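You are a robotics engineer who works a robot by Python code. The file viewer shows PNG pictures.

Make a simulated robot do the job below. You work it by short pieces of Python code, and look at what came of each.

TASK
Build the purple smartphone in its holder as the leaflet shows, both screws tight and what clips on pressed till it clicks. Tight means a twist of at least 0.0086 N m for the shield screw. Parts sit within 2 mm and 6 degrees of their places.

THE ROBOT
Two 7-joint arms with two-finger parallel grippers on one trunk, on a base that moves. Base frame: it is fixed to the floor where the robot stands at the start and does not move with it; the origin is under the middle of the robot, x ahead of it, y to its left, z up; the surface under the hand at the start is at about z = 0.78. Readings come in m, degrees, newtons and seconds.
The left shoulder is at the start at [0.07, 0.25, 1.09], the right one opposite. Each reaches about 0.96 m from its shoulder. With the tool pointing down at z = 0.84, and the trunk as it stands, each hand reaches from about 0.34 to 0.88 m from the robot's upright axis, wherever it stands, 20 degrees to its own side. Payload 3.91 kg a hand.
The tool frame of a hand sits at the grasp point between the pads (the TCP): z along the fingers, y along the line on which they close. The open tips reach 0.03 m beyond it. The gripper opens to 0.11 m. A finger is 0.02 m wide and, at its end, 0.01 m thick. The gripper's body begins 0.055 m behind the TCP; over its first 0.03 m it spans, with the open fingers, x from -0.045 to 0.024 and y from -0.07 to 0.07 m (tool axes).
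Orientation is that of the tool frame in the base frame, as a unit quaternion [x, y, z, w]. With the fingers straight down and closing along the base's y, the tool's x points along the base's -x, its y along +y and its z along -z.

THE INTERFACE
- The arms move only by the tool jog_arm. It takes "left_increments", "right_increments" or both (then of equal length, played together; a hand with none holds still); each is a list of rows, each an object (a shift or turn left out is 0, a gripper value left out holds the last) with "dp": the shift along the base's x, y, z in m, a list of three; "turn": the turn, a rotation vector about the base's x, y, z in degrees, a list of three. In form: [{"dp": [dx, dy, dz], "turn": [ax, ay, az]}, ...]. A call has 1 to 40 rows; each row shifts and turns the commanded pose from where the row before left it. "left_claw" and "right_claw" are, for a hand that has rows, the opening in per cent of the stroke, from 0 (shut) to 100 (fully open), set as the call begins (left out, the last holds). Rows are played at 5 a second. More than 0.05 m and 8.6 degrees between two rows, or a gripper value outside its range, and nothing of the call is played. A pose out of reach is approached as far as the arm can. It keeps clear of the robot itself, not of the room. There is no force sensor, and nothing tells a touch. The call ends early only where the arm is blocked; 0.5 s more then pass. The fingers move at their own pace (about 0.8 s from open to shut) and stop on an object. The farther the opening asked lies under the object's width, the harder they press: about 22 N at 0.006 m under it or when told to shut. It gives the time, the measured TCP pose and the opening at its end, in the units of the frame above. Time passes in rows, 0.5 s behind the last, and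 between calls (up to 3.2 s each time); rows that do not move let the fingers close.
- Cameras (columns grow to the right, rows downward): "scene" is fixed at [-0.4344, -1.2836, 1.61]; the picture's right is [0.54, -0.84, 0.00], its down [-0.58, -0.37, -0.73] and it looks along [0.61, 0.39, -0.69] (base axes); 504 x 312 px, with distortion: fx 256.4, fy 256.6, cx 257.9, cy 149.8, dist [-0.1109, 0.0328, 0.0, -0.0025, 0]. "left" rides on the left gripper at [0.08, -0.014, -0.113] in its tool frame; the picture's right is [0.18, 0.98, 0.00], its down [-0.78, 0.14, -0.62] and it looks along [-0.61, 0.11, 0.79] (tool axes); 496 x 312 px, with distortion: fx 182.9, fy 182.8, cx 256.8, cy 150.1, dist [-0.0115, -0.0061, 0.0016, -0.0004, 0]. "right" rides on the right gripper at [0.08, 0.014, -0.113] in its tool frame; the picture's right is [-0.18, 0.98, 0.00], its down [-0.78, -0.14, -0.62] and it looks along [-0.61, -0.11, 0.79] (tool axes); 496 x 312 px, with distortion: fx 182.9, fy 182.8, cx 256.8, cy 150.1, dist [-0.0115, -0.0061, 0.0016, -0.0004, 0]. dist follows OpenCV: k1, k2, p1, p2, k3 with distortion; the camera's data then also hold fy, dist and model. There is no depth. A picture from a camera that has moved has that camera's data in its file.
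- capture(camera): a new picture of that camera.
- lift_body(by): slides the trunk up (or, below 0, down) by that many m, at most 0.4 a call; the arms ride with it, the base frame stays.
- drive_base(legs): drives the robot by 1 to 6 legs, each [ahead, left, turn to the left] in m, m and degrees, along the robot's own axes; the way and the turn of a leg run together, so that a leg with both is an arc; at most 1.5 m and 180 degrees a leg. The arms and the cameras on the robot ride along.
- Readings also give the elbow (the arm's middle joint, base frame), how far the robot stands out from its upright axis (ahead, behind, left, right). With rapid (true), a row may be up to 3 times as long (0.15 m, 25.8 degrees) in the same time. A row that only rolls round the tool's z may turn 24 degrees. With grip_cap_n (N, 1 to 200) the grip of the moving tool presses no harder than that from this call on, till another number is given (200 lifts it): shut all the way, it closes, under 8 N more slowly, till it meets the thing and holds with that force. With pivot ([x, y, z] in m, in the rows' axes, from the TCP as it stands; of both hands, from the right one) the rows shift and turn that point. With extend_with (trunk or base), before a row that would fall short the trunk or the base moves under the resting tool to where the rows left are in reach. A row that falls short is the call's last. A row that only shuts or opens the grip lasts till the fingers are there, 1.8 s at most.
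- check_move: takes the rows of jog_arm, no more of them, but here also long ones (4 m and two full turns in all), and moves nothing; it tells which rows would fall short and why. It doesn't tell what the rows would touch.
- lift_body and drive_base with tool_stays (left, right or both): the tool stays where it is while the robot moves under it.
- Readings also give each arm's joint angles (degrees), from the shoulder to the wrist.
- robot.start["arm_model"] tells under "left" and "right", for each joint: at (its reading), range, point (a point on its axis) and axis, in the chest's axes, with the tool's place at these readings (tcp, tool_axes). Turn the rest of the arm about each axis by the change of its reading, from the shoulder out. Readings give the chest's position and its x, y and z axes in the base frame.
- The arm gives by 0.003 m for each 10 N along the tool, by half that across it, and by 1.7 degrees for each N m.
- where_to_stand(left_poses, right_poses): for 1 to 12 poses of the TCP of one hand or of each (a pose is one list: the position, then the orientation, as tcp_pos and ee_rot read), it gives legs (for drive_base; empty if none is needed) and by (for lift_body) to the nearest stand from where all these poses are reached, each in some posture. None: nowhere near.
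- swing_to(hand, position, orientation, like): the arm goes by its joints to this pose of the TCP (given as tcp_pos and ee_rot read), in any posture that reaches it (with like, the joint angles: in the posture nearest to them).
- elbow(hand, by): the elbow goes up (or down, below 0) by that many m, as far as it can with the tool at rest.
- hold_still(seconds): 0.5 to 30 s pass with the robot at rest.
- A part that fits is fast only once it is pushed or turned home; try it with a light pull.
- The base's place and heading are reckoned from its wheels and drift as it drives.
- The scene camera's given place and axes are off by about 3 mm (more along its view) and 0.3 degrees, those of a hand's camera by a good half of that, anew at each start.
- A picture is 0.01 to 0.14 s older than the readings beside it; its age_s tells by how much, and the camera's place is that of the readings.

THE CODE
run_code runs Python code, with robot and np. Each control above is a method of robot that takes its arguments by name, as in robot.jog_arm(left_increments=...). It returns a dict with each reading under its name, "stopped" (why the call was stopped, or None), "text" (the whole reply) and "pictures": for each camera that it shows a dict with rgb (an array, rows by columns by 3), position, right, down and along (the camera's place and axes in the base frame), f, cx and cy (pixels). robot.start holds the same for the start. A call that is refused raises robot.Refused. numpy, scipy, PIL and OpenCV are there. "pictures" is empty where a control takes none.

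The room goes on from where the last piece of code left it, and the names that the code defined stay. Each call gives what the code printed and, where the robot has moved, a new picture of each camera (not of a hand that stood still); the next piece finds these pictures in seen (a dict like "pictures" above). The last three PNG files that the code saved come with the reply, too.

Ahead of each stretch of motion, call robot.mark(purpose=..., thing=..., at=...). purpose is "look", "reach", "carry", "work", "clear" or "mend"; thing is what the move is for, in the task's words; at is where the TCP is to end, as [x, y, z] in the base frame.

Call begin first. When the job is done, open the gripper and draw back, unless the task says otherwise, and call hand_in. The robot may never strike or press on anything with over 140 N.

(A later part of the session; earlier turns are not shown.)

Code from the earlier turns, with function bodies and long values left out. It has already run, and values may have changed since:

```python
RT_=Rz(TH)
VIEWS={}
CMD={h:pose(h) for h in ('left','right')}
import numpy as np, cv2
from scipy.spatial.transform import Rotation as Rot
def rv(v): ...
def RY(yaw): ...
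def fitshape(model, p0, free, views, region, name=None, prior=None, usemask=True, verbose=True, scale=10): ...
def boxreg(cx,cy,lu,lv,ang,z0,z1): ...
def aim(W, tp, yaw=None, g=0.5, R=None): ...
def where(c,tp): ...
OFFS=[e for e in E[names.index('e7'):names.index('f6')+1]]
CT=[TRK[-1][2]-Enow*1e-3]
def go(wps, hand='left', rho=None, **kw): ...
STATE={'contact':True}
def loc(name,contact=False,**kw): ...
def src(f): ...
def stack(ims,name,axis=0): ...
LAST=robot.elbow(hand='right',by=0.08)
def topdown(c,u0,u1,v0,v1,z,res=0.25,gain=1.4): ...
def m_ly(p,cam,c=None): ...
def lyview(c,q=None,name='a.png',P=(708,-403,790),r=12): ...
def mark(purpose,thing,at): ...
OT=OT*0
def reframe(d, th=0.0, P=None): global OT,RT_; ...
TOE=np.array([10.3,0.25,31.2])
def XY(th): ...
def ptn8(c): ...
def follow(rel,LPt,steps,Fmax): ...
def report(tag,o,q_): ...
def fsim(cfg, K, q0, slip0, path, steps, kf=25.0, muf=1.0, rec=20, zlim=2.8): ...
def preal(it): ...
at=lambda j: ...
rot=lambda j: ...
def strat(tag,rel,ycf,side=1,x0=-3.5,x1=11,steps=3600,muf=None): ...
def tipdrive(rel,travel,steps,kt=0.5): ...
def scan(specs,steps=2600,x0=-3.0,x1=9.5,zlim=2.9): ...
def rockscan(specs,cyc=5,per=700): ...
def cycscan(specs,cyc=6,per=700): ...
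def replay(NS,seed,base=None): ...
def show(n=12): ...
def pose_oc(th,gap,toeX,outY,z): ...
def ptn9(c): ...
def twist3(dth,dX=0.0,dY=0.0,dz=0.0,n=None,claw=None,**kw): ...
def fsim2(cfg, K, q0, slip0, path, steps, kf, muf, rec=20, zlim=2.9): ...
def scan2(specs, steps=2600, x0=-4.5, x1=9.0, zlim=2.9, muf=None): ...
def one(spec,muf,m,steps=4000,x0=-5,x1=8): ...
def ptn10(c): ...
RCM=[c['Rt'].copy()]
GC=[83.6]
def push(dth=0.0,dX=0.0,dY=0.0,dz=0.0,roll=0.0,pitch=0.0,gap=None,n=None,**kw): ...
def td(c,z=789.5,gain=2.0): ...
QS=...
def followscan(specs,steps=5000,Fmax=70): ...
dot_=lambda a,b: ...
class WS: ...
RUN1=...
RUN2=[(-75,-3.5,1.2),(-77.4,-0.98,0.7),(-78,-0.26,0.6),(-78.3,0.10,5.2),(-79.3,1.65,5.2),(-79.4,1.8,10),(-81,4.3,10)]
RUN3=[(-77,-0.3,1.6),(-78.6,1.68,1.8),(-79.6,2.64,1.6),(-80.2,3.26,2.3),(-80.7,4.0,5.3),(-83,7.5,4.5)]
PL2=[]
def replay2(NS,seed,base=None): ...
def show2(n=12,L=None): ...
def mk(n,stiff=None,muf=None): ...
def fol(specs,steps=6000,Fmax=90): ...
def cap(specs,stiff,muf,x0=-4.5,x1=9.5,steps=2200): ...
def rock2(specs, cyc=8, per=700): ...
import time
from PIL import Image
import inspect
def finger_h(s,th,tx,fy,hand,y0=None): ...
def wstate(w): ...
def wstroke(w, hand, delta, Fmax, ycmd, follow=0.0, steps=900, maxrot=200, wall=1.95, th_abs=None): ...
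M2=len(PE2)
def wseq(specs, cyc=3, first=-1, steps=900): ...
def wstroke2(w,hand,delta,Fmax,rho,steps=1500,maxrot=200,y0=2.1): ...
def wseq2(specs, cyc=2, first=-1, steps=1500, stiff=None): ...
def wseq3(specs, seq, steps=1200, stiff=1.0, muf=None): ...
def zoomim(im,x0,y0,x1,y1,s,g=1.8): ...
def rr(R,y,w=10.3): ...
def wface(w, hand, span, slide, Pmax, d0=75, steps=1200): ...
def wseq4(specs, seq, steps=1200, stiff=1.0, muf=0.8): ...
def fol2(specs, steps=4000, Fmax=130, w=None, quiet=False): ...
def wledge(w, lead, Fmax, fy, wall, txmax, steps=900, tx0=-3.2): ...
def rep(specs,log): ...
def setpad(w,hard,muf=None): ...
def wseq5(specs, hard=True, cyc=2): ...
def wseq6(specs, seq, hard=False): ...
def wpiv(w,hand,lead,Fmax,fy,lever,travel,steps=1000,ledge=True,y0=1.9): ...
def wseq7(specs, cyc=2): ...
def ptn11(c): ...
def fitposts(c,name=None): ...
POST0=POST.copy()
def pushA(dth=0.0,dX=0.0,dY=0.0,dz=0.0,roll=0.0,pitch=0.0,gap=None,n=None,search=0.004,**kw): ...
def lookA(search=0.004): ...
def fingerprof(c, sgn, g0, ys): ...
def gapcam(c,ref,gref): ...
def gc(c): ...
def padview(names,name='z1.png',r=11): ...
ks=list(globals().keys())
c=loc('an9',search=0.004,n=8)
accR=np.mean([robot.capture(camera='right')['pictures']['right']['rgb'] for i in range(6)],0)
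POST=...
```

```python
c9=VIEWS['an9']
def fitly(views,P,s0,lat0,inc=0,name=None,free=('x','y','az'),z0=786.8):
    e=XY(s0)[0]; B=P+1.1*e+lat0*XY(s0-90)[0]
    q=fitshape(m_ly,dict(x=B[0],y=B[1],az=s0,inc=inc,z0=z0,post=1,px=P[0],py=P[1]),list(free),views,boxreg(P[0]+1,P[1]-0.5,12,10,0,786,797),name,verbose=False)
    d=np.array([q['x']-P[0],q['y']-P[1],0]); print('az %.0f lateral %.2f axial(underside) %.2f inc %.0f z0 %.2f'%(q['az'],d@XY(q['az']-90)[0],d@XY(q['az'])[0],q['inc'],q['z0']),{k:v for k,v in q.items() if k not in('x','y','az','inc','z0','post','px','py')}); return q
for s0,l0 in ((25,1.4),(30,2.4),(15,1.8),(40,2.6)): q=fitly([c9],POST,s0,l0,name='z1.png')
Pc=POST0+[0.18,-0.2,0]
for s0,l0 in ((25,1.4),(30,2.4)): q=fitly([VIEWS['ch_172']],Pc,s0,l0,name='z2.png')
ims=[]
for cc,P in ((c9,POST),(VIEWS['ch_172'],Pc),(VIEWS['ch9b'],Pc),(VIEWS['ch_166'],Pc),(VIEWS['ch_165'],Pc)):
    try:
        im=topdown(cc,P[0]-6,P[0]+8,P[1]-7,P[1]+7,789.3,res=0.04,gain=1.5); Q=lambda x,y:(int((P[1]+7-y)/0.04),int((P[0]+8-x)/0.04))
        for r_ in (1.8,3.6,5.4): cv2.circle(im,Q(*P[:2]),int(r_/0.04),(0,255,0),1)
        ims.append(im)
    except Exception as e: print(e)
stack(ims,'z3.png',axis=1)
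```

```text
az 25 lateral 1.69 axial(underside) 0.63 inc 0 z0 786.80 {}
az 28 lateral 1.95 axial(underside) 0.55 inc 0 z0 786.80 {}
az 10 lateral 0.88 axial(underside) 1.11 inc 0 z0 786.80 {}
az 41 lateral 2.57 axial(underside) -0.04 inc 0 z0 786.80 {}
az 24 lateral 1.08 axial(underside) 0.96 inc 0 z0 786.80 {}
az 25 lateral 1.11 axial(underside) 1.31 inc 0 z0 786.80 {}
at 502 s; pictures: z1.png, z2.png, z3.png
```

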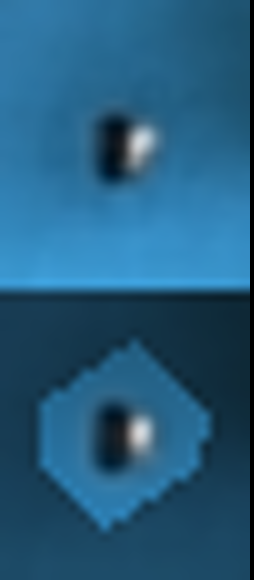

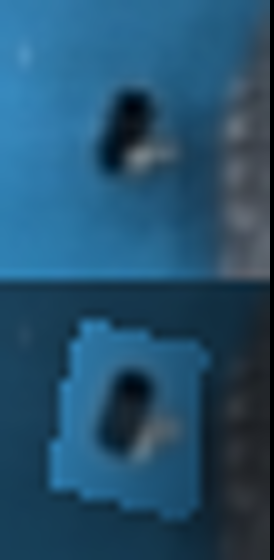

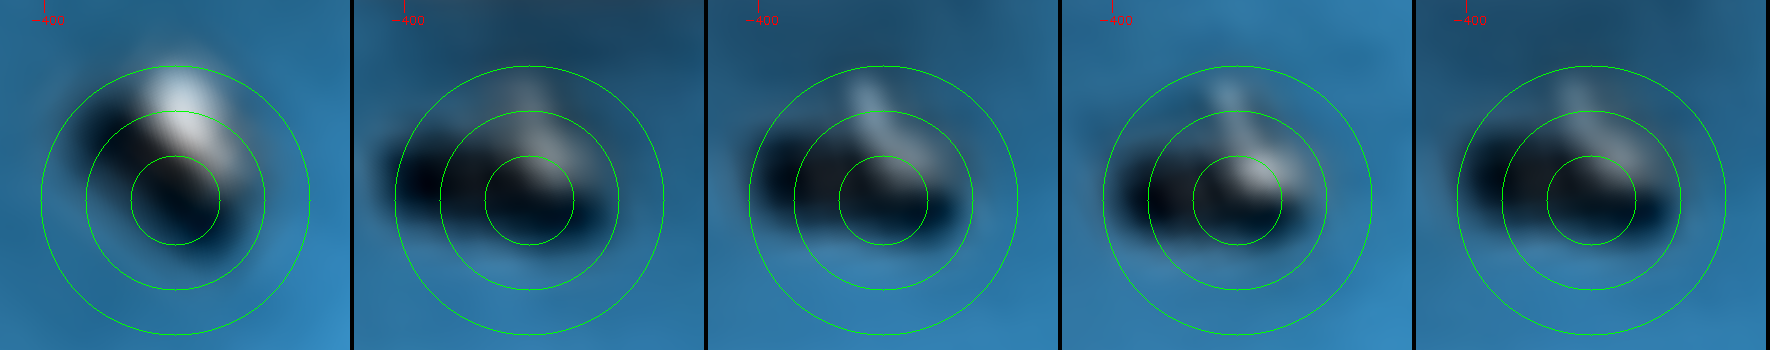

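```python
import textwrap
class W3(WS):
    def __init__(s,P,q=None,slip=None):
        WS.__init__(s,P,q,slip); s.pw[:]=P[:,14:15]; s.kk=np.stack([np.repeat(P[:,9:10],13,1),np.repeat(P[:,10:11],13,1)]); s.kk[0,:,12]*=P[:,15]; s.tot=np.full(s.M,99.)
code=textwrap.dedent(inspect.getsource(WS.step)).replace('N=s.k*dep**s.pw','N=s.kk[si]*dep**s.pw').replace('def step','def step3'); exec(code); W3.step=step3
def run4(w,Fmax=80,steps=500):
    o=np.ones(w.M); tx=-2.0*o; w.wall=2.85*o; a0=w.q[:,2].copy(); t0=np.full(w.M,np.nan); t45=t0.copy(); mx=0*o
    for it in range(steps):
        w.finger_h(np.radians(38)*o,tx,-15*o,-1,y0=2.85*o if it==0 else None); w.step(); F=dot_(w.Ff,w.Xv); mx=np.maximum(mx,F)
        t0=np.where(np.isnan(t0)&(F>2),tx,t0); t45=np.where(np.isnan(t45)&(F>43),tx,t45); tx=tx+np.clip((Fmax-F)*0.002,-0.012,0.012)
    w.nofinger()
    for i in range(80): w.step()
    return t0,t45,tx,mx,np.degrees(w.q[:,2]-a0)
PL3=[]
def replay3(NS,seed,base=None):
    rng=np.random.default_rng(seed); U=lambda a,b:rng.uniform(a,b,NS)
    if base is None:
        ri=U(0.85,1.1); ks=U(10,32); P=np.c_[rng.choice([4,6,8,8,10,12],NS),ri,ri+U(0.65,0.95),rng.choice([0.5,1.0],NS),rng.choice([0,0.5],NS),U(0.2,1.0),U(1.0,1.5),U(1.2,2.3),U(-0.1,0.3),ks*U(2,6),ks,U(0.7,1.6),U(-1.5,-0.3),U(-0.3,0.4),rng.choice([1,1.5,2],NS),U(0.8,2.0),U(18,26)]
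    else:
        P=base[rng.integers(0,len(base),NS)]; P=P+rng.normal(0,1,P.shape)*[0,0.02,0.03,0,0.01,0.05,0.05,0.08,0.05,7,1.5,0.1,0.12,0.1,0,0.15,1.5]; P[:,5]=np.clip(P[:,5],0.15,1.05); P[:,11]=np.clip(P[:,11],0.6,2); P[:,10]=np.maximum(P[:,10],4); P[:,15]=np.clip(P[:,15],0.7,3)
    w=W3(P); w.nofinger()
    for i in range(150): w.step()
    az,r=w.tip(); ok=(w.tot>8)&(abs(az-90)<16); w=W3(P[ok],w.q[ok],w.slip[ok]); az=az[ok]
    o1=w.run(RUN1); a1,r1=w.tip(); h1=w.tot>8
    c1=(((o1[:6,:,0].T-[14,23,36,42,45,56])/7)**2).sum(1)+(((o1[[0,1,2,3,4,5,7],:,1].T-[1.24,2.18,2.48,3.12,2.6,2.5,4.42])/0.55)**2).sum(1)+((o1[3,:,2]-38)/12)**2+((a1-38)/10)**2+((az-90)/8)**2+200*~h1
    keep=np.argsort(c1)[:max(60,len(c1)//3)]; w=W3(w.P[keep],w.q[keep],w.slip[keep]); c1=c1[keep]; o1=o1[:,keep]; a1=a1[keep]
    o2=w.run(RUN2); a2,r2=w.tip(); h2=w.tot>8
    c2=(((o2[:4,:,0].T-[8,26,30,35])/[7,12,7,6])**2).sum(1)+(((o2[2:4,:,1].T-[2.21,2.5])/0.55)**2).sum(1)+((o2[2,:,2]-27)/10)**2+((a2-9)/8)**2+((r2-5.0)/0.35)**2+100*~h2
    o3=w.run(RUN3); a3,r3=w.tip(); h3=w.tot>8
    c3=(((o3[:3,:,0].T-[3,21,47])/[6,6,7])**2).sum(1)+((a3-a2+6)/7)**2+((a3-2)/7)**2+100*~h3
    t0,t45,t9,mx,ro=run4(w); a4,_=w.tip(); t0=np.nan_to_num(t0,nan=5); t45=np.nan_to_num(t45,nan=5)
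    c4=np.minimum(((t9-t0-1.0)/0.3)**2+((t9-t45-0.15)/0.25)**2+((t0+0.8)/0.5)**2+(ro/6)**2+((80-mx)/8)**2,60+(80-mx).clip(0))+100*(w.tot<8)
    for m in range(w.M): PL3.append((c1[m]+c2[m]+c3[m]+c4[m],w.P[m],w.q[m],w.slip[m],(c1[m],c2[m],c3[m],c4[m]),np.r_[o1[:6,m,0],o2[:4,m,0],o3[:4,m,0],mx[m],ro[m]],(a1[m],a2[m],a3[m],a4[m]),w.tot[m]))
    PL3.sort(key=lambda x:x[0])
t0=time.time(); replay3(1800,1); print(time.time()-t0); show2(14,PL3)
```

```text
39.812361001968384
156 [70. 21.  3. 61.] n12 ph0.5 wr1.0 mu0.82 K121 p1.0 kf25/1.7 muf0.8 off-1.1,-0.1 [10 18 31 44 57 11 31 43 42 40  6 26 39 55 79 57] [52. -3. -4. 49.] (1.76 -0.16) N 251
187 [86. 14.  2. 83.] n12 ph0.5 wr0.5 mu0.65 K76 p1.5 kf23/1.5 muf1.4 off-1.4,-0.2 [17 19 32 21 30 12 27 44 35 25  4 26 44 69 57 61] [56.  2.  4. 55.] (2.03 -0.34) N 127
188 [ 50.   2.  33. 103.] n12 ph0.0 wr0.5 mu0.75 K92 p1.0 kf21/1.5 muf0.8 off-1.3,-0.3 [ 6  6 13 33 25 31  8 30 25 37 21 27 30 43 37 16] [ 41.  11. -17.  -2.] (1.60 -0.02) N 171
191 [81. 10.  7. 93.] n12 ph0.5 wr0.5 mu0.79 K77 p1.0 kf18/1.1 muf1.0 off-0.4,-0.0 [18 18 24 21 29  7 13 30 19 28 10 25 35 11 47 57] [28. -5. -5. 48.] (1.76 -0.16) N 126
196 [ 78.  11.   6. 101.] n12 ph0.5 wr0.5 mu0.71 K57 p1.0 kf19/1.5 muf1.2 off-0.6,0.0 [18 18 22 28 28  8  9 27 18 26  9 24 35 49 39 59] [27. -5. -5. 48.] (1.90 -0.18) N 110
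210 [70. 12. 30. 98.] n12 ph0.5 wr1.0 mu0.84 K102 p1.5 kf22/1.0 muf0.9 off-0.4,-0.1 [27 33 41 49 50  7 15 46 36 46 13 44 69 20 42  8] [28. -5. -5.  3.] (1.48 0.14) N 214
222 [ 63.  17.  28. 114.] n12 ph0.5 wr0.5 mu0.64 K46 p2.0 kf12/1.2 muf1.1 off-1.4,-0.0 [ 3  6 13 23 17 33  8 21 19 15  1 22 41 40 26 57] [ 46.  -1. -28.  22.] (1.63 -0.19) N 57
222 [86. 24. 25. 87.] n12 ph0.5 wr0.5 mu0.50 K77 p1.0 kf31/1.6 muf1.3 off-1.3,0.4 [13 18 26 19 27  5  0  7 10 24 22 25 40 58 53 61] [26. 22. -7. 47.] (2.11 -0.23) N 142
223 [22. 45. 57. 98.] n6 ph0.0 wr0.5 mu0.86 K89 p1.0 kf31/1.8 muf0.8 off-0.8,-0.2 [12 15 30 29 48 65 45 49 47 51 31 51 65 86 42 51] [53. 14. 14. 59.] (1.62 -0.21) N 170
223 [ 36.  41.  37. 109.] n6 ph0.0 wr1.0 mu0.92 K68 p1.5 kf22/1.6 muf0.7 off-1.4,0.1 [ 1  3 16 30 47 59 36 55 52 48 28 41 61 90 31  1] [51. 17. 17. 18.] (1.08 0.66) N 203
226 [112.  12.   7.  94.] n10 ph0.0 wr0.5 mu0.70 K50 p2.0 kf11/1.2 muf0.9 off-1.0,-0.1 [ 5  5 10 17 26  5  5 23 15 23  5 33 58 73 46 49] [39. -3. -4. 38.] (1.85 -0.47) N 80
229 [69. 32. 31. 96.] n12 ph0.0 wr0.5 mu0.54 K79 p1.5 kf16/1.7 muf1.2 off-1.5,-0.1 [11 19 31 37 33 17 30 51 51 29 14 21 27 45 44 27] [ 68.  12. -18.   7.] (1.49 -0.15) N 112
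229 [36. 22. 72. 99.] n10 ph0.0 wr0.5 mu0.65 K86 p1.0 kf20/1.6 muf1.4 off-1.2,-0.2 [ 2  5 17 33 38 34  6 36 29 53 41 39 46 56 41 31] [37. 35. 35. 60.] (1.79 -0.19) N 134
231 [ 75.  14.  30. 112.] n10 ph0.5 wr0.5 mu0.76 K51 p1.0 kf12/1.5 muf1.2 off-0.5,-0.0 [13 14 16 22 22 16 21 27 24 19 19 24 30  0 28 19] [ 53.  18. -13.   4.] (1.41 -0.01) N 89
at 502 s; pictures: none, as the robot has not moved
```

```python
L3=[x for x in PL3 if x[7]>30][:20]
def mk3(n):
    P=np.concatenate([np.array([x[1] for x in L3])]*n); return P
# second family: soft shank, stiff head, put in today's pose
P3=np.array([x[1] for x in L3]); P3[:,16]=-68; P3[:,7]=1.5; P3[:,8]=0.3; P3[:,9]*=1.2
def mkB(n):
    w=W3(np.concatenate([P3]*2*n)); w.q[:,2]+=np.radians(np.tile(np.r_[np.zeros(20),np.full(20,10.)],n)); w.nofinger()
    for i in range(100): w.step()
    return w
def couple(specs,mkf,steps=3000,Tmax=300):
    # spec: net force (fx,fy) in the screw frame at the head centre, sign, max rotation
    w=mkf(len(specs)); w.nofinger(); w.step(); S=np.repeat(np.array(specs,float),M2,0); T=np.zeros(w.M); q0=w.q.copy(); mx=np.zeros(w.M); out=np.full(w.M,np.nan); ok=w.tot>5
    def E(q,ex,ey,tot): return np.c_[ex*S[:,:1]+ey*S[:,1:2],S[:,2]*T]*(tot>1)[:,None]
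    for it in range(steps):
        ro=np.degrees(w.q[:,2]-q0[:,2]); T[:]=np.clip(T+0.6-250*abs(w.dq[:,2]),0,Tmax)*(abs(ro)<S[:,3]); w.step(E); live=np.isnan(out); mx=np.where(live,np.maximum(mx,T),mx); new=live&(w.tot<1); out[new]=ro[new]
    st=wstate(w)
    for j,sp in enumerate(specs):
        s=slice(j*M2,(j+1)*M2); f=~np.isnan(out[s])&ok[s]; n=~f&ok[s]
        print(sp,'freed %d/%d'%(f.sum(),ok[s].sum()),'Tmax',np.percentile(mx[s][ok[s]],[15,50,85]).round(0),'rot out',np.percentile(out[s][f],[15,50,85]).round(0) if f.any() else None,('stuck rot %.0f c (%.2f,%.2f)'%(np.median(ro[s][n]),np.median(st[1][s][n]),np.median(st[2][s][n]))) if n.any() else '')
sp=[(0,0,-1,150),(0,12,-1,150),(0,25,-1,150),(12,0,-1,150),(-15,15,-1,150),(25,25,-1,150),(0,0,1,150),(25,0,1,150)]
t0=time.time(); couple(sp,mk); print(); couple(sp,mkB); print(time.time()-t0)
```

```text
(0, 0, -1, 150) freed 2/40 Tmax [299. 300. 300.] rot out [-150. -150. -150.] stuck rot -53 c (0.62,0.47)
(0, 12, -1, 150) freed 3/40 Tmax [299. 300. 300.] rot out [-148. -144.  -93.] stuck rot -51 c (0.64,0.51)
(0, 25, -1, 150) freed 4/40 Tmax [289. 300. 300.] rot out [-117.  -83.  -72.] stuck rot -46 c (0.69,0.59)
(12, 0, -1, 150) freed 0/40 Tmax [299. 300. 300.] rot out None stuck rot -67 c (0.65,0.50)
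(-15, 15, -1, 150) freed 4/40 Tmax [290. 300. 300.] rot out [-147. -135. -104.] stuck rot -47 c (0.64,0.53)
(25, 25, -1, 150) freed 7/40 Tmax [296. 300. 300.] rot out [-90. -69. -62.] stuck rot -47 c (0.64,0.57)
(0, 0, 1, 150) freed 22/40 Tmax [239. 300. 300.] rot out [149. 150. 150.] stuck rot 95 c (1.59,-0.82)
(25, 0, 1, 150) freed 25/40 Tmax [210. 258. 300.] rot out [138. 149. 150.] stuck rot 71 c (1.57,-0.80)

(0, 0, -1, 150) freed 5/40 Tmax [197. 227. 300.] rot out [-150. -150. -128.] stuck rot -147 c (1.03,0.29)
(0, 12, -1, 150) freed 8/40 Tmax [207. 250. 300.] rot out [-95. -90. -85.] stuck rot -146 c (0.88,0.39)
(0, 25, -1, 150) freed 12/40 Tmax [193. 266. 300.] rot out [-95. -87. -76.] stuck rot -145 c (0.85,0.45)
(12, 0, -1, 150) freed 6/40 Tmax [188. 223. 297.] rot out [-151. -150. -150.] stuck rot -145 c (1.12,0.30)
(-15, 15, -1, 150) freed 8/40 Tmax [205. 270. 300.] rot out [-94. -89. -82.] stuck rot -145 c (0.67,0.37)
(25, 25, -1, 150) freed 12/40 Tmax [192. 259. 300.] rot out [-92. -86. -75.] stuck rot -137 c (1.19,0.52)
(0, 0, 1, 150) freed 0/40 Tmax [206. 255. 300.] rot out None stuck rot 146 c (1.26,-0.29)
(25, 0, 1, 150) freed 4/40 Tmax [194. 259. 300.] rot out [145. 150. 151.] stuck rot 145 c (1.39,-0.61)
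16.10162615776062
at 502 s; pictures: none, as the robot has not moved
```

```python
def seqface(specs,seq,mkf,steps=1000):
    S=np.repeat(np.array(specs,float),M2,0); w=mkf(len(specs)); w.nofinger(); w.step(); Fr=w.tot<1; log=[]
    for h in seq:
        f,mx,ro,mp=wface(w,h,S[:,0],S[:,1],S[:,2],steps=steps); live=~Fr; Fr|=f; log.append((Fr.copy(),mx,ro,mp,live,wstate(w)))
    rep(specs,log)
t0=time.time()
sp=[(sp_,sl,P) for sp_ in (100,) for sl in (1.5,3,6) for P in (44,70)]
seqface(sp,(1,1,1),mk); print(); seqface(sp,(1,1,1),mkB)
print(); sp=[(0,4,20,180),(0,4,40,180),(0,4,60,180),(0,2.5,20,180),(0,2.5,45,180),(1.6,0,-50,180),(1.6,0,90,180),(1.6,0,50,180),(0,4,-60,180)]
_=fol2(sp,w=mkB(len(sp)),steps=3000); print(time.time()-t0)
```

```text
(100, 1.5, 44) 4 r-66 F69 (1.12,0.5) | 4 r-58 F69 (1.10,0.4) | 4 r-34 F69 (1.11,0.4)
(100, 1.5, 70) 4 r-71 F73 (1.13,0.5) | 4 r-73 F77 (1.08,0.5) | 4 r-72 F79 (1.11,0.5)
(100, 3, 44) 4 r-66 F69 (1.11,0.5) | 4 r-43 F69 (1.10,0.4) | 4 r-33 F69 (1.10,0.4)
(100, 3, 70) 4 r-72 F74 (1.11,0.5) | 4 r-72 F77 (1.09,0.5) | 4 r-74 F79 (1.06,0.5)
(100, 6, 44) 4 r-66 F69 (1.12,0.5) | 4 r-51 F69 (1.10,0.4) | 4 r-32 F69 (1.10,0.5)
(100, 6, 70) 4 r-72 F74 (1.11,0.6) | 4 r-74 F77 (1.07,0.5) | 4 r-73 F79 (1.07,0.5)

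(100, 1.5, 44) 2 r-64 F58 (1.51,0.3) | 5 r-60 F56 (1.51,0.3) | 5 r-60 F57 (1.50,0.3)
(100, 1.5, 70) 2 r-64 F63 (1.44,0.4) | 6 r-60 F61 (1.40,0.3) | 6 r-60 F59 (1.39,0.3)
(100, 3, 44) 4 r-63 F57 (1.51,0.3) | 5 r-60 F56 (1.51,0.3) | 5 r-60 F57 (1.50,0.3)
(100, 3, 70) 4 r-64 F60 (1.46,0.4) | 6 r-60 F58 (1.43,0.3) | 6 r-60 F59 (1.39,0.3)
(100, 6, 44) 5 r-63 F57 (1.51,0.3) | 5 r-60 F57 (1.50,0.3) | 5 r-60 F57 (1.50,0.3)
(100, 6, 70) 5 r-63 F59 (1.47,0.4) | 6 r-60 F57 (1.42,0.3) | 6 r-60 F58 (1.37,0.3)

(0, 4, 20, 180) freed 19 Fmax [49. 66. 83.] rot out [-180.  -95.  -89.] stuck rot -171 c (1.22,0.43)
(0, 4, 40, 180) freed 37 Fmax [59. 83. 98.] rot out [-96. -88. -64.] stuck rot -45 c (1.34,0.76)
(0, 4, 60, 180) freed 24 Fmax [ 93. 121. 130.] rot out [-82. -72. -49.] stuck rot -35 c (1.36,0.81)
(0, 2.5, 20, 180) freed 36 Fmax [ 69.  98. 125.] rot out [-96. -88. -81.] stuck rot -46 c (1.38,0.80)
(0, 2.5, 45, 180) freed 24 Fmax [101. 127. 130.] rot out [-83. -71. -50.] stuck rot -32 c (1.48,0.77)
(1.6, 0, -50, 180) freed 0 Fmax [ 57.  70. 113.] rot out None stuck rot -178 c (1.65,0.31)
(1.6, 0, 90, 180) freed 0 Fmax [46. 58. 97.] rot out None stuck rot 174 c (1.68,-0.21)
(1.6, 0, 50, 180) freed 2 Fmax [ 57.  69. 118.] rot out [179. 179. 179.] stuck rot 176 c (1.97,-0.28)
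(0, 4, -60, 180) freed 0 Fmax [46. 55. 93.] rot out None stuck rot -179 c (1.39,0.29)
25.480031967163086
at 502 s; pictures: none, as the robot has not moved
```

```python
def poseA(th,gap,heelX,padY,z,tx=0.9,ty=1.15):
    X,Y=XY(th); R=rv(ty*X-tx*Y)@RY(th+180); W=POST+(heelX+10.3)*X+padY*Y; W[2]=z
    return (W-R@np.array([0,0.25-gap/2,31.2]))*1e-3,R
p,R=poseA(-156,23.0,2.8,2.8,799.5); mark('mend','the wedged shield screw',p-[0,0,0.012])
go([(p+[0,0,0.004],R),(p,R,0.006)],claw=23.4/1.104,quiet=True,hold=1); GC[0]=23.0
c=loc('an10',search=0.004); ptn11(c); gc(c)
```

```text
pose [ 692.71 -400.98  830.74] sd [0.07 0.09 0.12] n 25 rms px 0.48 d_read [-0.56  1.63 -0.63 -0.01 -0.    0.2 ] bad [('deco2', [1.6, 0.8]), ('ped1', [0.3, -2.2]), ('ped2', [0.0, -1.2])]
  act-cmd [0.34 1.08 0.28] deg [ 0.21  0.01 -0.01] yaw 23.98 tool z [-0.0064 -0.0211 -0.9998] TIP [ 692.52 -401.61  800.75]
  off-mean [0.23 1.02 0.29]
theta -156.0 | heel X 2.02 toe X 22.62 pad1 Y 2.30 z 799.75 | anchor (686.3,-387.8) z 799.30 north -377.0 gap 0.0239 tilt X 0.82 Y 0.96 q7 -75.7
  camera gap [23.7 26.9]
at 503 s; pictures: scene, left
```

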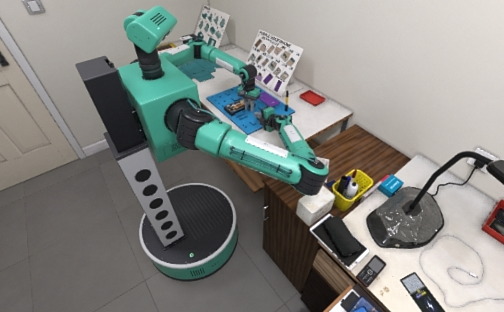

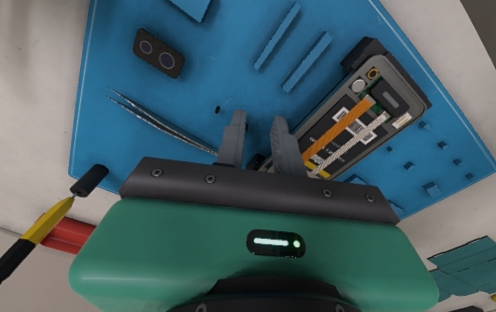

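```python
GC[0]=23.8
p,R=poseA(-156,23.8,3.0,2.9,787.9); p,R=aim(where(dict(p=p,R=R),TOE),TOE,R=R)
p0=CMD['left'][0]; go([(np.r_[p[:2],p0[2]-0.002],R,0.008),(p+[0,0,0.003],R,0.008),(p,R,0.004)],quiet=True)
c=loc('an11',search=0.004); ptn11(c); RCM[0]=c['R'].copy(); DR0=(c['p']-c['tcp'])*1e3
CT[0]=c['p']-np.median(OFFS[-14:],0)*1e-3
```

```text
pose [ 691.14 -403.08  818.61] sd [0.06 0.08 0.11] n 24 rms px 0.48 d_read [-0.54  1.65 -1.23 -0.    0.04  0.17] bad [('deco2', [2.0, 0.7]), ('ped1', [-0.3, -1.9]), ('ped2', [0.3, -1.1])]
  act-cmd [-0.93 -1.16 -0.25] deg [0.02 0.13 0.07] yaw 24.06 tool z [-0.0085 -0.0226 -0.9997] TIP [ 690.89 -403.76  788.62]
  off-mean [-0.83 -0.27  0.04]
theta -155.9 | heel X 4.37 toe X 24.97 pad1 Y 3.58 z 787.62 | anchor (684.7,-389.9) z 787.16 north -379.2 gap 0.0239 tilt X 0.97 Y 0.98 q7 -75.3
at 504 s; pictures: scene, left
```

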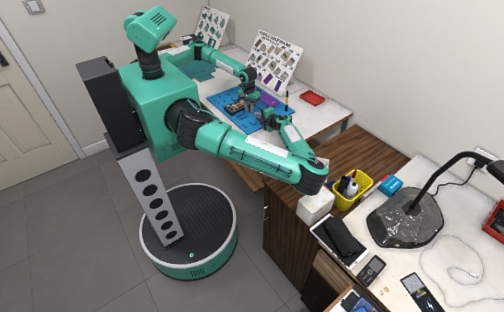

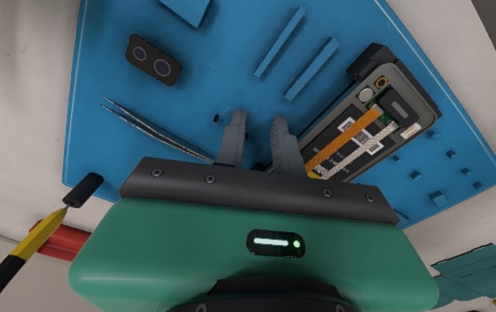

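```python
c=pushA(dX=-1.8,dY=-0.9,dz=-0.2)
```

```text
theta -155.9 | heel X 2.85 toe X 23.45 pad1 Y 1.57 z 787.10 | anchor (685.3,-387.6) z 786.63 north -376.9 gap 0.0237 tilt X 0.88 Y 1.00 q7 -75.6
  held: twist -0.01 roll -0.02 pitch -0.10 | lag X -0.3 Y 1.0 z 0.3 | grip 0 dread [ 1.2 -0.6  0.8] yaw vs read 0.15 n 24 None
at 505 s; pictures: scene
```

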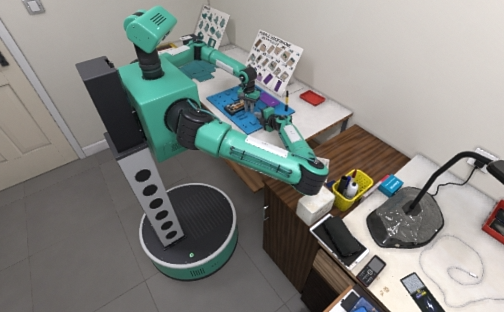

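```python
c=pushA(dz=-20.6,dY=-2.4,roll=0.85,pitch=-1.0,n=7); gc(c)
```

```text
theta -155.8 | heel X 2.74 toe X 23.34 pad1 Y 1.83 z 786.96 | anchor (685.4,-387.7) z 786.45 north -376.9 gap 0.0239 tilt X 1.11 Y 1.08 q7 -76.4
  held: twist -0.11 roll 0.75 pitch -0.86 | lag X -0.1 Y -1.5 z -20.1 | grip -0 dread [ 1.3 -0.6  0.8] yaw vs read 0.25 n 24 None
  camera gap [24.1 21.1]
at 507 s; pictures: scene
```

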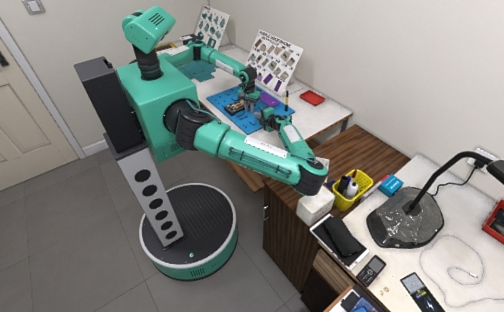

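```python
c=pushA(dth=2.8,dX=-0.8,dY=1.5,roll=0.25)
```

```text
theta -153.4 | heel X 1.71 toe X 22.31 pad1 Y 2.38 z 787.07 | anchor (685.6,-388.1) z 786.51 north -377.1 gap 0.0245 tilt X 1.42 Y 1.17 q7 -74.1
  held: twist 0.30 roll 0.92 pitch -0.55 | lag X -0.2 Y -0.7 z -20.2 | grip -3 dread [-0.6 -0.9  1.6] yaw vs read 0.24 n 25 None
at 507 s; pictures: scene
```

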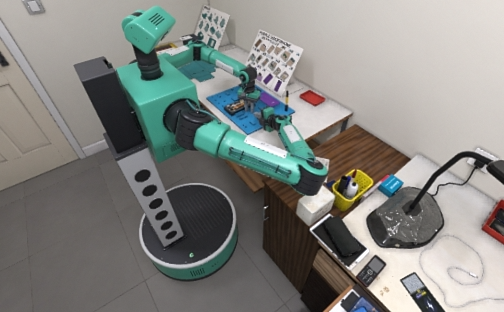

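```python
c=pushA(dth=5.3,dX=-4.0,dY=0.6,pitch=0.6,dz=-4.0,roll=0.2)
```

```text
theta -149.9 | heel X 0.04 toe X 20.64 pad1 Y 2.07 z 787.02 | anchor (686.0,-388.6) z 786.35 north -377.2 gap 0.0243 tilt X 0.84 Y 1.40 q7 -70.5
  held: twist 2.09 roll 0.92 pitch -0.53 | lag X -3.5 Y -0.2 z -24.1 | grip -2 dread [0.6 0.2 1.5] yaw vs read 0.16 n 25 None
at 508 s; pictures: scene, left
```

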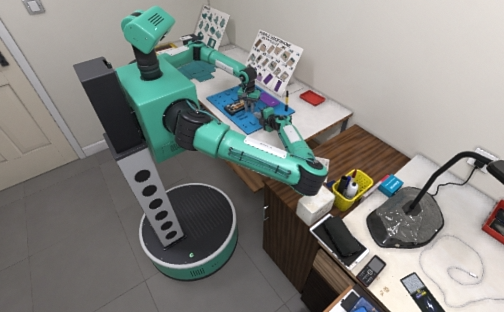

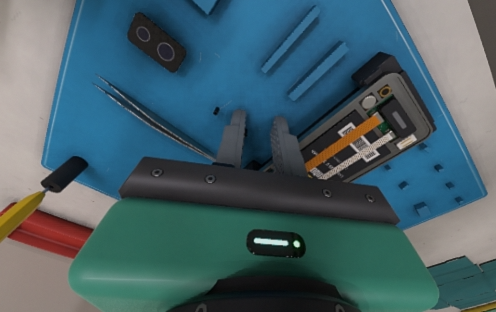

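```python
c=pushA(dth=-3.6,dX=3.8,dY=0.5,pitch=-0.3,roll=-0.1)
```

```text
theta -151.4 | heel X 0.80 toe X 21.40 pad1 Y 2.39 z 786.92 | anchor (685.8,-388.4) z 786.28 north -377.1 gap 0.0246 tilt X 1.04 Y 1.33 q7 -72.0
  held: twist -0.06 roll 0.88 pitch -0.65 | lag X -0.1 Y 0.4 z -24.0 | grip -3 dread [0.6 0.2 1.4] yaw vs read 0.21 n 25 None
at 509 s; pictures: scene
```

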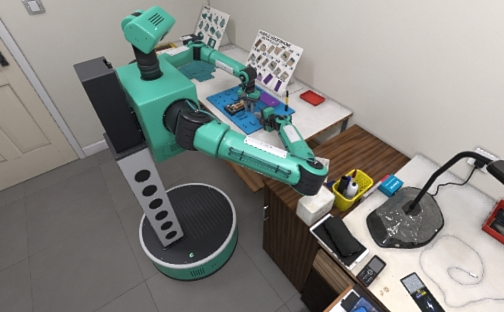

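```python
c=pushA(dth=5.0,dX=-11.0,dY=1.0,dz=-4.0,pitch=0.8,roll=0.2,n=4)
```

```text
theta -149.2 | heel X -0.29 toe X 20.31 pad1 Y 2.76 z 786.85 | anchor (686.0,-388.7) z 786.28 north -377.2 gap 0.025 tilt X 0.69 Y 1.15 q7 -70.1
  held: twist 2.70 roll 1.29 pitch -0.18 | lag X -10.5 Y 1.1 z -28.0 | grip -4 dread [-0.1  0.5  1. ] yaw vs read 0.25 n 25 None
at 510 s; pictures: scene
```

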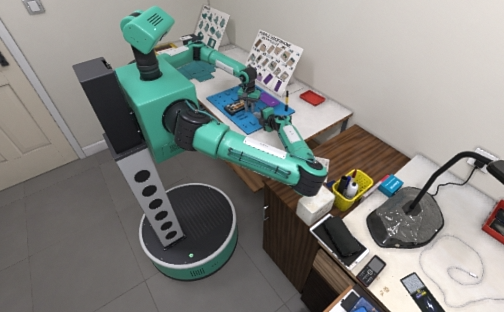

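```python
c=pushA(dth=0.9,dX=-2.0,pitch=0.1,n=1)
LAST=robot.hold_still(seconds=20); c=lookA()
```

```text
theta -148.7 | heel X -0.43 toe X 20.17 pad1 Y 2.79 z 786.87 | anchor (686.1,-388.8) z 786.31 north -377.3 gap 0.025 tilt X 0.98 Y 1.16 q7 -70.0
  held: twist 3.16 roll 1.29 pitch 0.22 | lag X -12.3 Y 1.1 z -28.0 | grip -4 dread [-0.1  0.4  1. ] yaw vs read 0.35 n 25 None
theta -148.5 | heel X -0.38 toe X 20.22 pad1 Y 2.94 z 786.93 | anchor (686.0,-389.0) z 786.32 north -377.4 gap 0.0251 tilt X 0.98 Y 1.23 q7 -69.8
  held: twist 2.90 roll 1.21 pitch 0.21 | lag X -12.4 Y 1.1 z -28.0 | grip -5 dread [-1.8  0.6  1.6] yaw vs read 0.15 n 24 None
at 532 s; pictures: scene
```

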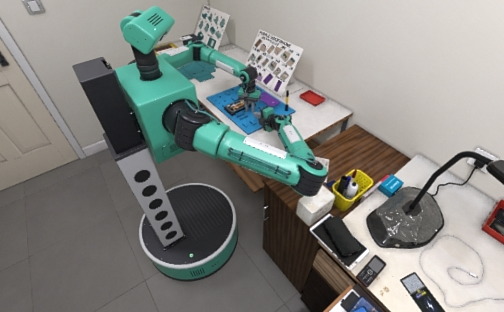

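```python
c=pushA(dth=0.9,dX=-5.0,pitch=0.7,n=2)
```

```text
theta -148.1 | heel X -0.52 toe X 20.08 pad1 Y 2.99 z 786.86 | anchor (686.0,-389.1) z 786.33 north -377.5 gap 0.0251 tilt X 0.66 Y 1.09 q7 -69.4
  held: twist 3.39 roll 1.38 pitch 0.60 | lag X -17.5 Y 1.0 z -28.0 | grip -5 dread [-1.8  0.6  1.7] yaw vs read 0.20 n 24 None
at 533 s; pictures: scene
```

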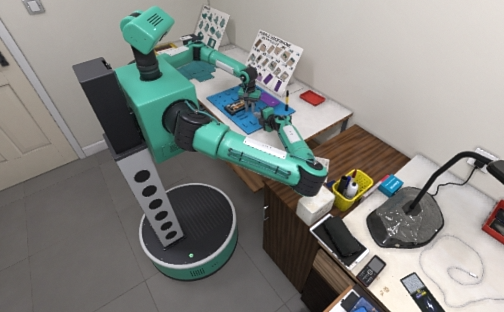

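```python
c=pushA(dth=0.9,dX=-5.0,pitch=0.3,n=2)
```

```text
STOPPED stopped in row 2 (left hand): the arm was blocked; the commanded pose is now the measured one
theta -148.3 | heel X -8.06 toe X 12.54 pad1 Y 7.39 z 788.81 | anchor (693.3,-386.4) z 788.59 north -374.8 gap 0.0279 tilt X 1.53 Y 0.41 q7 -69.8
  held: twist 4.52 roll 2.03 pitch 1.81 | lag X -14.4 Y -2.4 z -30.1 | grip -15 dread [-0.9  0.6  2.7] yaw vs read 0.22 n 2 stopped in row 2 (left hand): the arm was blocked; the commanded pose is now the measured one
at 537 s; pictures: scene, right, left
```

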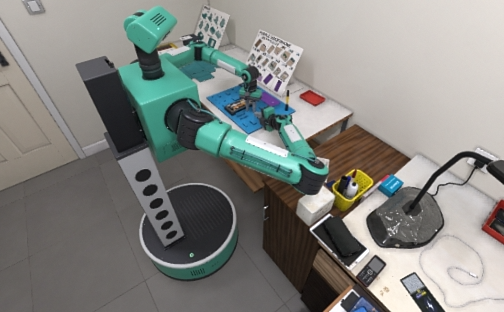

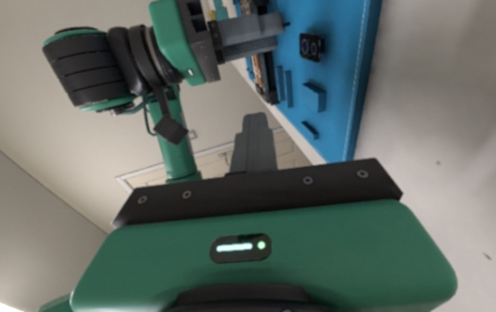

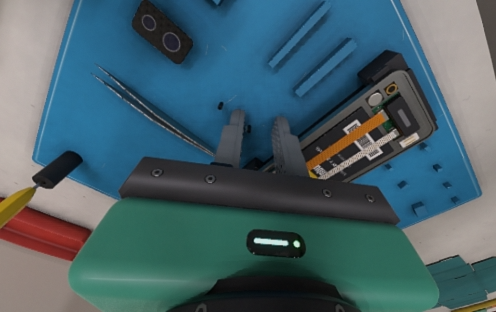

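```python
print(LAST['text'])
c=loc('an12',search=0.008,n=8,contact=True); ptn11(c)
Image.fromarray(zoomim(c['f32'],200,85,300,170,14,g=2.0)).save('z1.png'); padview([c],'z2.png',r=16)
```

```text
clock: 537.3
left_tcp_pos: [0.5339, -0.6205, 0.8189]
left_ee_rot: [-0.111, 0.994, -0.005, -0.014]
left_finger_gap: 0.0279
left_joint angles: [83.7, 27.8, -93.8, 105.0, -96.0, 83.9, -69.8]
left_elbow: [0.5627, -0.2472, 1.046]
right_tcp_pos: [0.4359, -0.7352, 0.8665]
right_ee_rot: [0.782, -0.139, 0.104, -0.598]
right_finger_gap: 0.0
right_joint angles: [67.3, 57.2, -90.1, 117.4, -31.8, 27.1, 5.3]
right_elbow: [0.0901, -1.1366, 0.9976]
left joints allow a turn about the tool's z of: [100.0, -240.0]
trunk travel left (down, up): [-0.522, 0.418]
robot x, y, heading: [0.0179, -0.4978, -19.9]
stands out: [0.582, 0.29, 0.485, 0.647]
chest position: [0.0197, -0.4979, 1.0866]
chest axes: [[0.941, -0.3383, -0.0035], [0.3383, 0.941, 0.0008], [0.003, -0.0019, 1.0]]
stopped in row 2 (left hand): the arm was blocked; the commanded pose is now the measured one
pose [ 704.31 -400.58  818.17] sd [0.6  0.29 0.9 ] n 1 rms px 0.06 d_read [-0.34  1.66 -0.43  0.01  0.    0.  ] bad []
  act-cmd [ 1.35 -0.18 -1.73] deg [0.02 0.01 0.02] yaw 31.74 tool z [-0.0192 -0.0198 -0.9996] TIP [ 703.73 -401.18  788.18]
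  off-mean [-9.64 -9.8  28.36]
theta -148.3 | heel X -9.12 toe X 11.48 pad1 Y 8.24 z 787.07 | anchor (694.7,-386.6) z 786.87 north -375.0 gap 0.0279 tilt X 1.54 Y 0.39 q7 -69.8
at 537 s; pictures: z1.png, z2.png
```

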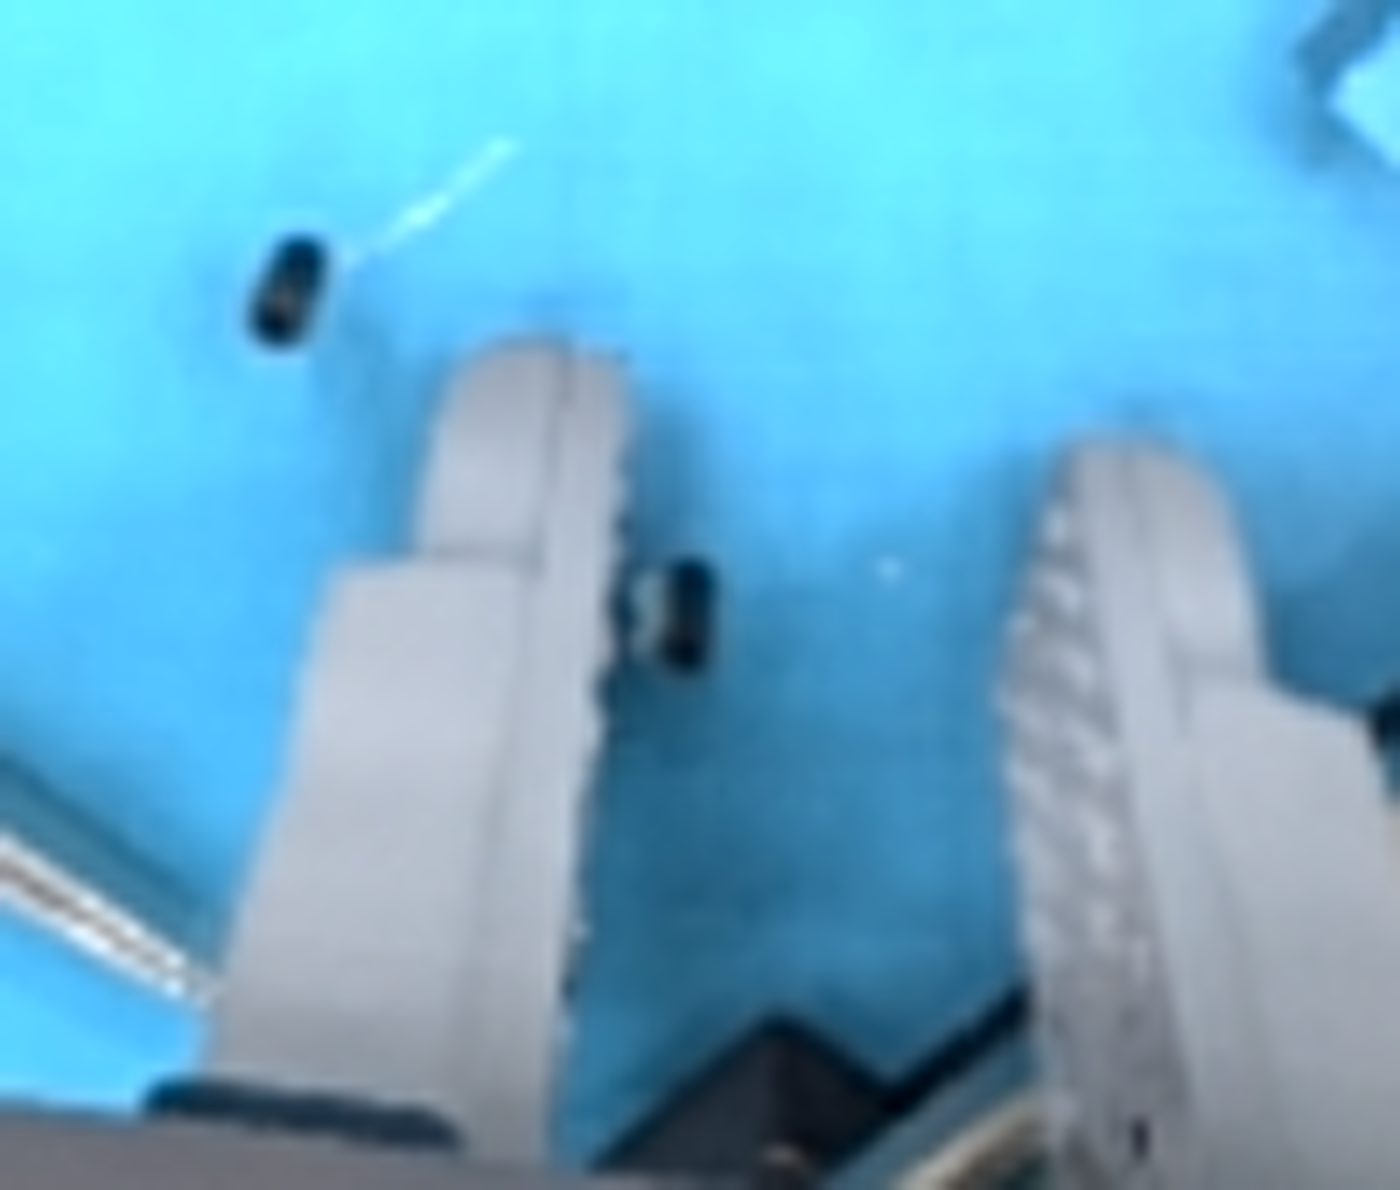

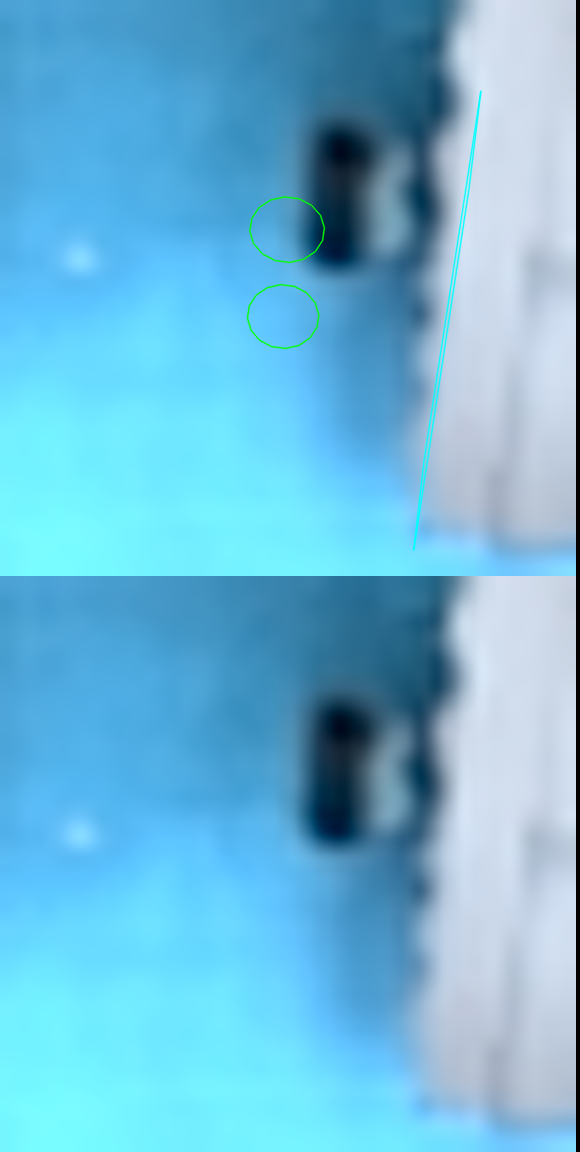

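```python
X_,Y_=XY(-148.3); d=-((c['p']-c['tcp'])*1e3+4.4*X_-2.9*Y_); print(d); reframe(d[:2])
c=loc('an13',search=0.005,n=8,contact=True); ptn11(c); print(fitposts(c).round(2)); padview([c],'z2.png',r=12)
print(OT*1e3, Rot.from_matrix(RT_).as_rotvec(degrees=True)); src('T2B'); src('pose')
for s0,l0 in ((20,1.4),(30,2.0)): q=fitly([c],POST,s0,l0,name='z1.png')
```

```text
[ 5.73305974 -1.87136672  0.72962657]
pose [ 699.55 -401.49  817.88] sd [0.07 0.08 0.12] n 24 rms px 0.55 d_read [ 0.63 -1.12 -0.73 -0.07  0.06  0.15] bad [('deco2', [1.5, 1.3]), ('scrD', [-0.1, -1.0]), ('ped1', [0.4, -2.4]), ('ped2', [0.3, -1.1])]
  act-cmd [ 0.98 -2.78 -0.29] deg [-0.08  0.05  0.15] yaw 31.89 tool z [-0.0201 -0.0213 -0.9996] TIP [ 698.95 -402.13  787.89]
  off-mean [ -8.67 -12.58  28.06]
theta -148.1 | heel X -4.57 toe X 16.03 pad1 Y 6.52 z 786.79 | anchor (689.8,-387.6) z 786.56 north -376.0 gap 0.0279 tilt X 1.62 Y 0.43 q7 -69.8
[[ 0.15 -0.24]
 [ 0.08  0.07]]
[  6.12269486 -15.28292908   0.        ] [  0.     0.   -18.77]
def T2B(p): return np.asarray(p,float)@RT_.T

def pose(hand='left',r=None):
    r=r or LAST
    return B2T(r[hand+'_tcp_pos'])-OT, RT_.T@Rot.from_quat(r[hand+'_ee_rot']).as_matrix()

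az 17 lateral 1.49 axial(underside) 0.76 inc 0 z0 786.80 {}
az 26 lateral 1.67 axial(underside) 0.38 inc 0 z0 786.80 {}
at 537 s; pictures: z2.png, z1.png
```

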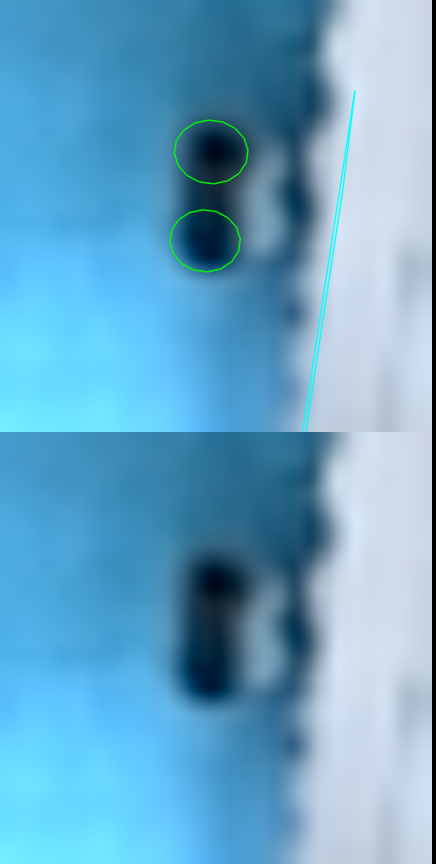

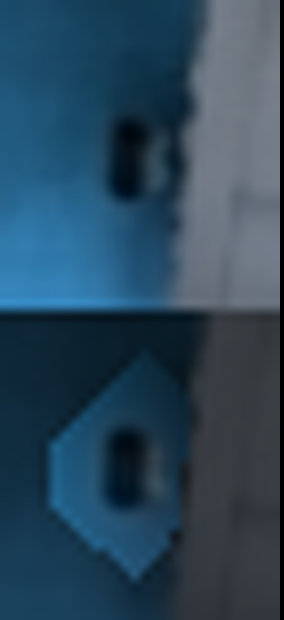

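```python
CT[0]=c['p']-np.median(OFFS[-14:],0)*1e-3
PL4=[]
def replay4(NS,seed,base=None):
    rng=np.random.default_rng(seed); U=lambda a,b:rng.uniform(a,b,NS)
    if base is None:
        ri=U(0.85,1.1); ks=U(14,45); P=np.c_[rng.choice([8],NS),ri,ri+U(0.65,0.95),rng.choice([0.5,1.0],NS),rng.choice([0],NS),U(0.2,1.0),U(1.0,1.5),U(1.3,2.0),U(-0.1,0.3),ks*U(0.9,2.2),ks,U(0.5,1.4),U(-1.5,-0.3),U(-0.3,0.4),rng.choice([1,1.5,2],NS),U(2.5,3.5),U(18,26)]
    else:
        P=base[rng.integers(0,len(base),NS)]; P=P+rng.normal(0,1,P.shape)*[0,0.02,0.03,0,0.0,0.05,0.05,0.08,0.05,3,2,0.1,0.12,0.1,0,0.15,1.5]; P[:,5]=np.clip(P[:,5],0.15,1.05); P[:,11]=np.clip(P[:,11],0.4,2); P[:,10]=np.maximum(P[:,10],4)
    w=W3(P); w.nofinger()
    for i in range(150): w.step()
    az,r=w.tip(); ok=(w.tot>4)&(abs(az-92)<16); w=W3(P[ok],w.q[ok],w.slip[ok]); az=az[ok]
    o1=w.run(RUN1); a1,r1=w.tip(); h1=w.tot>4
    c1=(((o1[:6,:,0].T-[14,23,36,42,45,56])/9)**2).sum(1)+(((o1[[0,1,2,3,4,5,7],:,1].T-[1.24,2.18,2.48,3.12,2.6,2.5,4.42])/0.7)**2).sum(1)+((o1[3,:,2]-40)/14)**2+((a1-44)/10)**2+200*~h1
    keep=np.argsort(c1)[:max(60,len(c1)//2)]; w=W3(w.P[keep],w.q[keep],w.slip[keep]); c1=c1[keep]; o1=o1[:,keep]; a1=a1[keep]
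    o2=w.run(RUN2); a2,r2=w.tip(); h2=w.tot>4
    c2=(((o2[:4,:,0].T-[8,26,30,35])/[8,12,9,8])**2).sum(1)+(((o2[2:4,:,1].T-[2.21,2.5])/0.7)**2).sum(1)+((o2[2,:,2]-27)/12)**2+((a2-5)/8)**2+((r2-5.0)/0.35)**2+100*~h2
    for m in range(w.M): PL4.append((c1[m]+c2[m],w.P[m],w.q[m],w.slip[m],(c1[m],c2[m]),np.r_[o1[:6,m,0],o2[:4,m,0]],(a1[m],a2[m]),w.tot[m]))
    PL4.sort(key=lambda x:x[0]); print('held after run 1: %.2f, after run 2: %.2f'%(h1.mean(),h2.mean()))
t0=time.time(); replay4(1500,1); print(time.time()-t0); show2(14,PL4)
```

```text
held after run 1: 0.18, after run 2: 0.11
25.032670259475708
23 [13. 10.] n8 ph0.0 wr0.5 mu0.95 K51 p1.0 kf30/3.2 muf1.1 off-0.6,-0.2 [18 19 25 36 46 58  7 30 25 52] [23. 20.] (1.30 0.78) N 132
24 [18.  6.] n8 ph0.0 wr0.5 mu0.95 K51 p1.0 kf26/2.7 muf1.2 off-1.0,-0.2 [12 13 20 31 29 44  6 39 34 34] [33. 21.] (1.36 0.72) N 127
27 [18. 10.] n8 ph0.0 wr0.5 mu0.89 K84 p1.0 kf41/2.7 muf1.0 off-1.4,-0.3 [20 21 35 47 28 45  0 17 16 50] [27.  4.] (1.45 0.98) N 211
32 [21. 12.] n8 ph0.0 wr1.0 mu0.86 K60 p1.0 kf29/3.0 muf0.8 off-1.3,-0.1 [ 4  5 18 30 34 49  0 18 14 27] [ 30. -12.] (1.35 0.33) N 137
37 [26. 11.] n8 ph0.0 wr0.5 mu0.96 K54 p1.5 kf25/3.1 muf1.2 off-1.4,-0.1 [ 7  9 20 30 21 38  0 13 11 32] [30.  1.] (1.35 1.21) N 126
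39 [25. 15.] n8 ph0.0 wr0.5 mu0.84 K54 p1.0 kf29/3.2 muf1.3 off-1.3,-0.2 [11 11 21 31 24 40  0  6  6 27] [23.  4.] (1.60 1.08) N 129
41 [28. 12.] n8 ph0.0 wr0.5 mu1.00 K82 p1.0 kf41/2.6 muf1.1 off-1.2,-0.3 [15  6 23 39 36 56 23 37 44 37] [53. 24.] (1.63 0.46) N 169
52 [31. 21.] n8 ph0.0 wr0.5 mu0.93 K39 p1.0 kf26/3.1 muf0.7 off-1.4,-0.2 [ 6  8 20 26 22 35  0  2  3 20] [22. 20.] (1.17 0.80) N 111
65 [56.  9.] n8 ph0.0 wr1.0 mu0.83 K44 p1.0 kf26/2.9 muf0.8 off-1.3,0.0 [ 8  6 17 32 34  5  5 15 14 26] [38. -6.] (1.20 0.39) N 136
67 [53. 14.] n8 ph0.0 wr1.0 mu0.95 K81 p1.5 kf41/2.9 muf1.0 off-1.3,-0.2 [12 13 31 55 70  8  2 43 46 53] [35. 18.] (1.38 0.73) N 209
69 [50. 19.] n8 ph0.0 wr1.0 mu0.97 K27 p1.0 kf16/3.1 muf0.9 off-1.0,0.1 [ 8  7 14 20 15 21  1 16 10 18] [29. 26.] (1.41 0.47) N 72
73 [63. 10.] n8 ph0.0 wr1.0 mu0.91 K47 p1.5 kf22/3.1 muf0.8 off-0.8,-0.1 [10  8 19 27 32  9 19 35 34 32] [47. 25.] (1.42 0.52) N 127
81 [50. 31.] n8 ph0.0 wr1.0 mu0.98 K35 p1.0 kf20/2.8 muf1.3 off-0.3,0.3 [ 9 11 15 21 34 17 41 19 17 25] [67. 24.] (1.61 0.48) N 83
84 [56. 28.] n8 ph0.0 wr0.5 mu0.85 K59 p1.0 kf27/2.7 muf0.8 off-0.5,-0.1 [13 16 23 33 41 10 45 21 19 32] [62. -5.] (1.25 0.35) N 124
at 537 s; pictures: none, as the robot has not moved
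```

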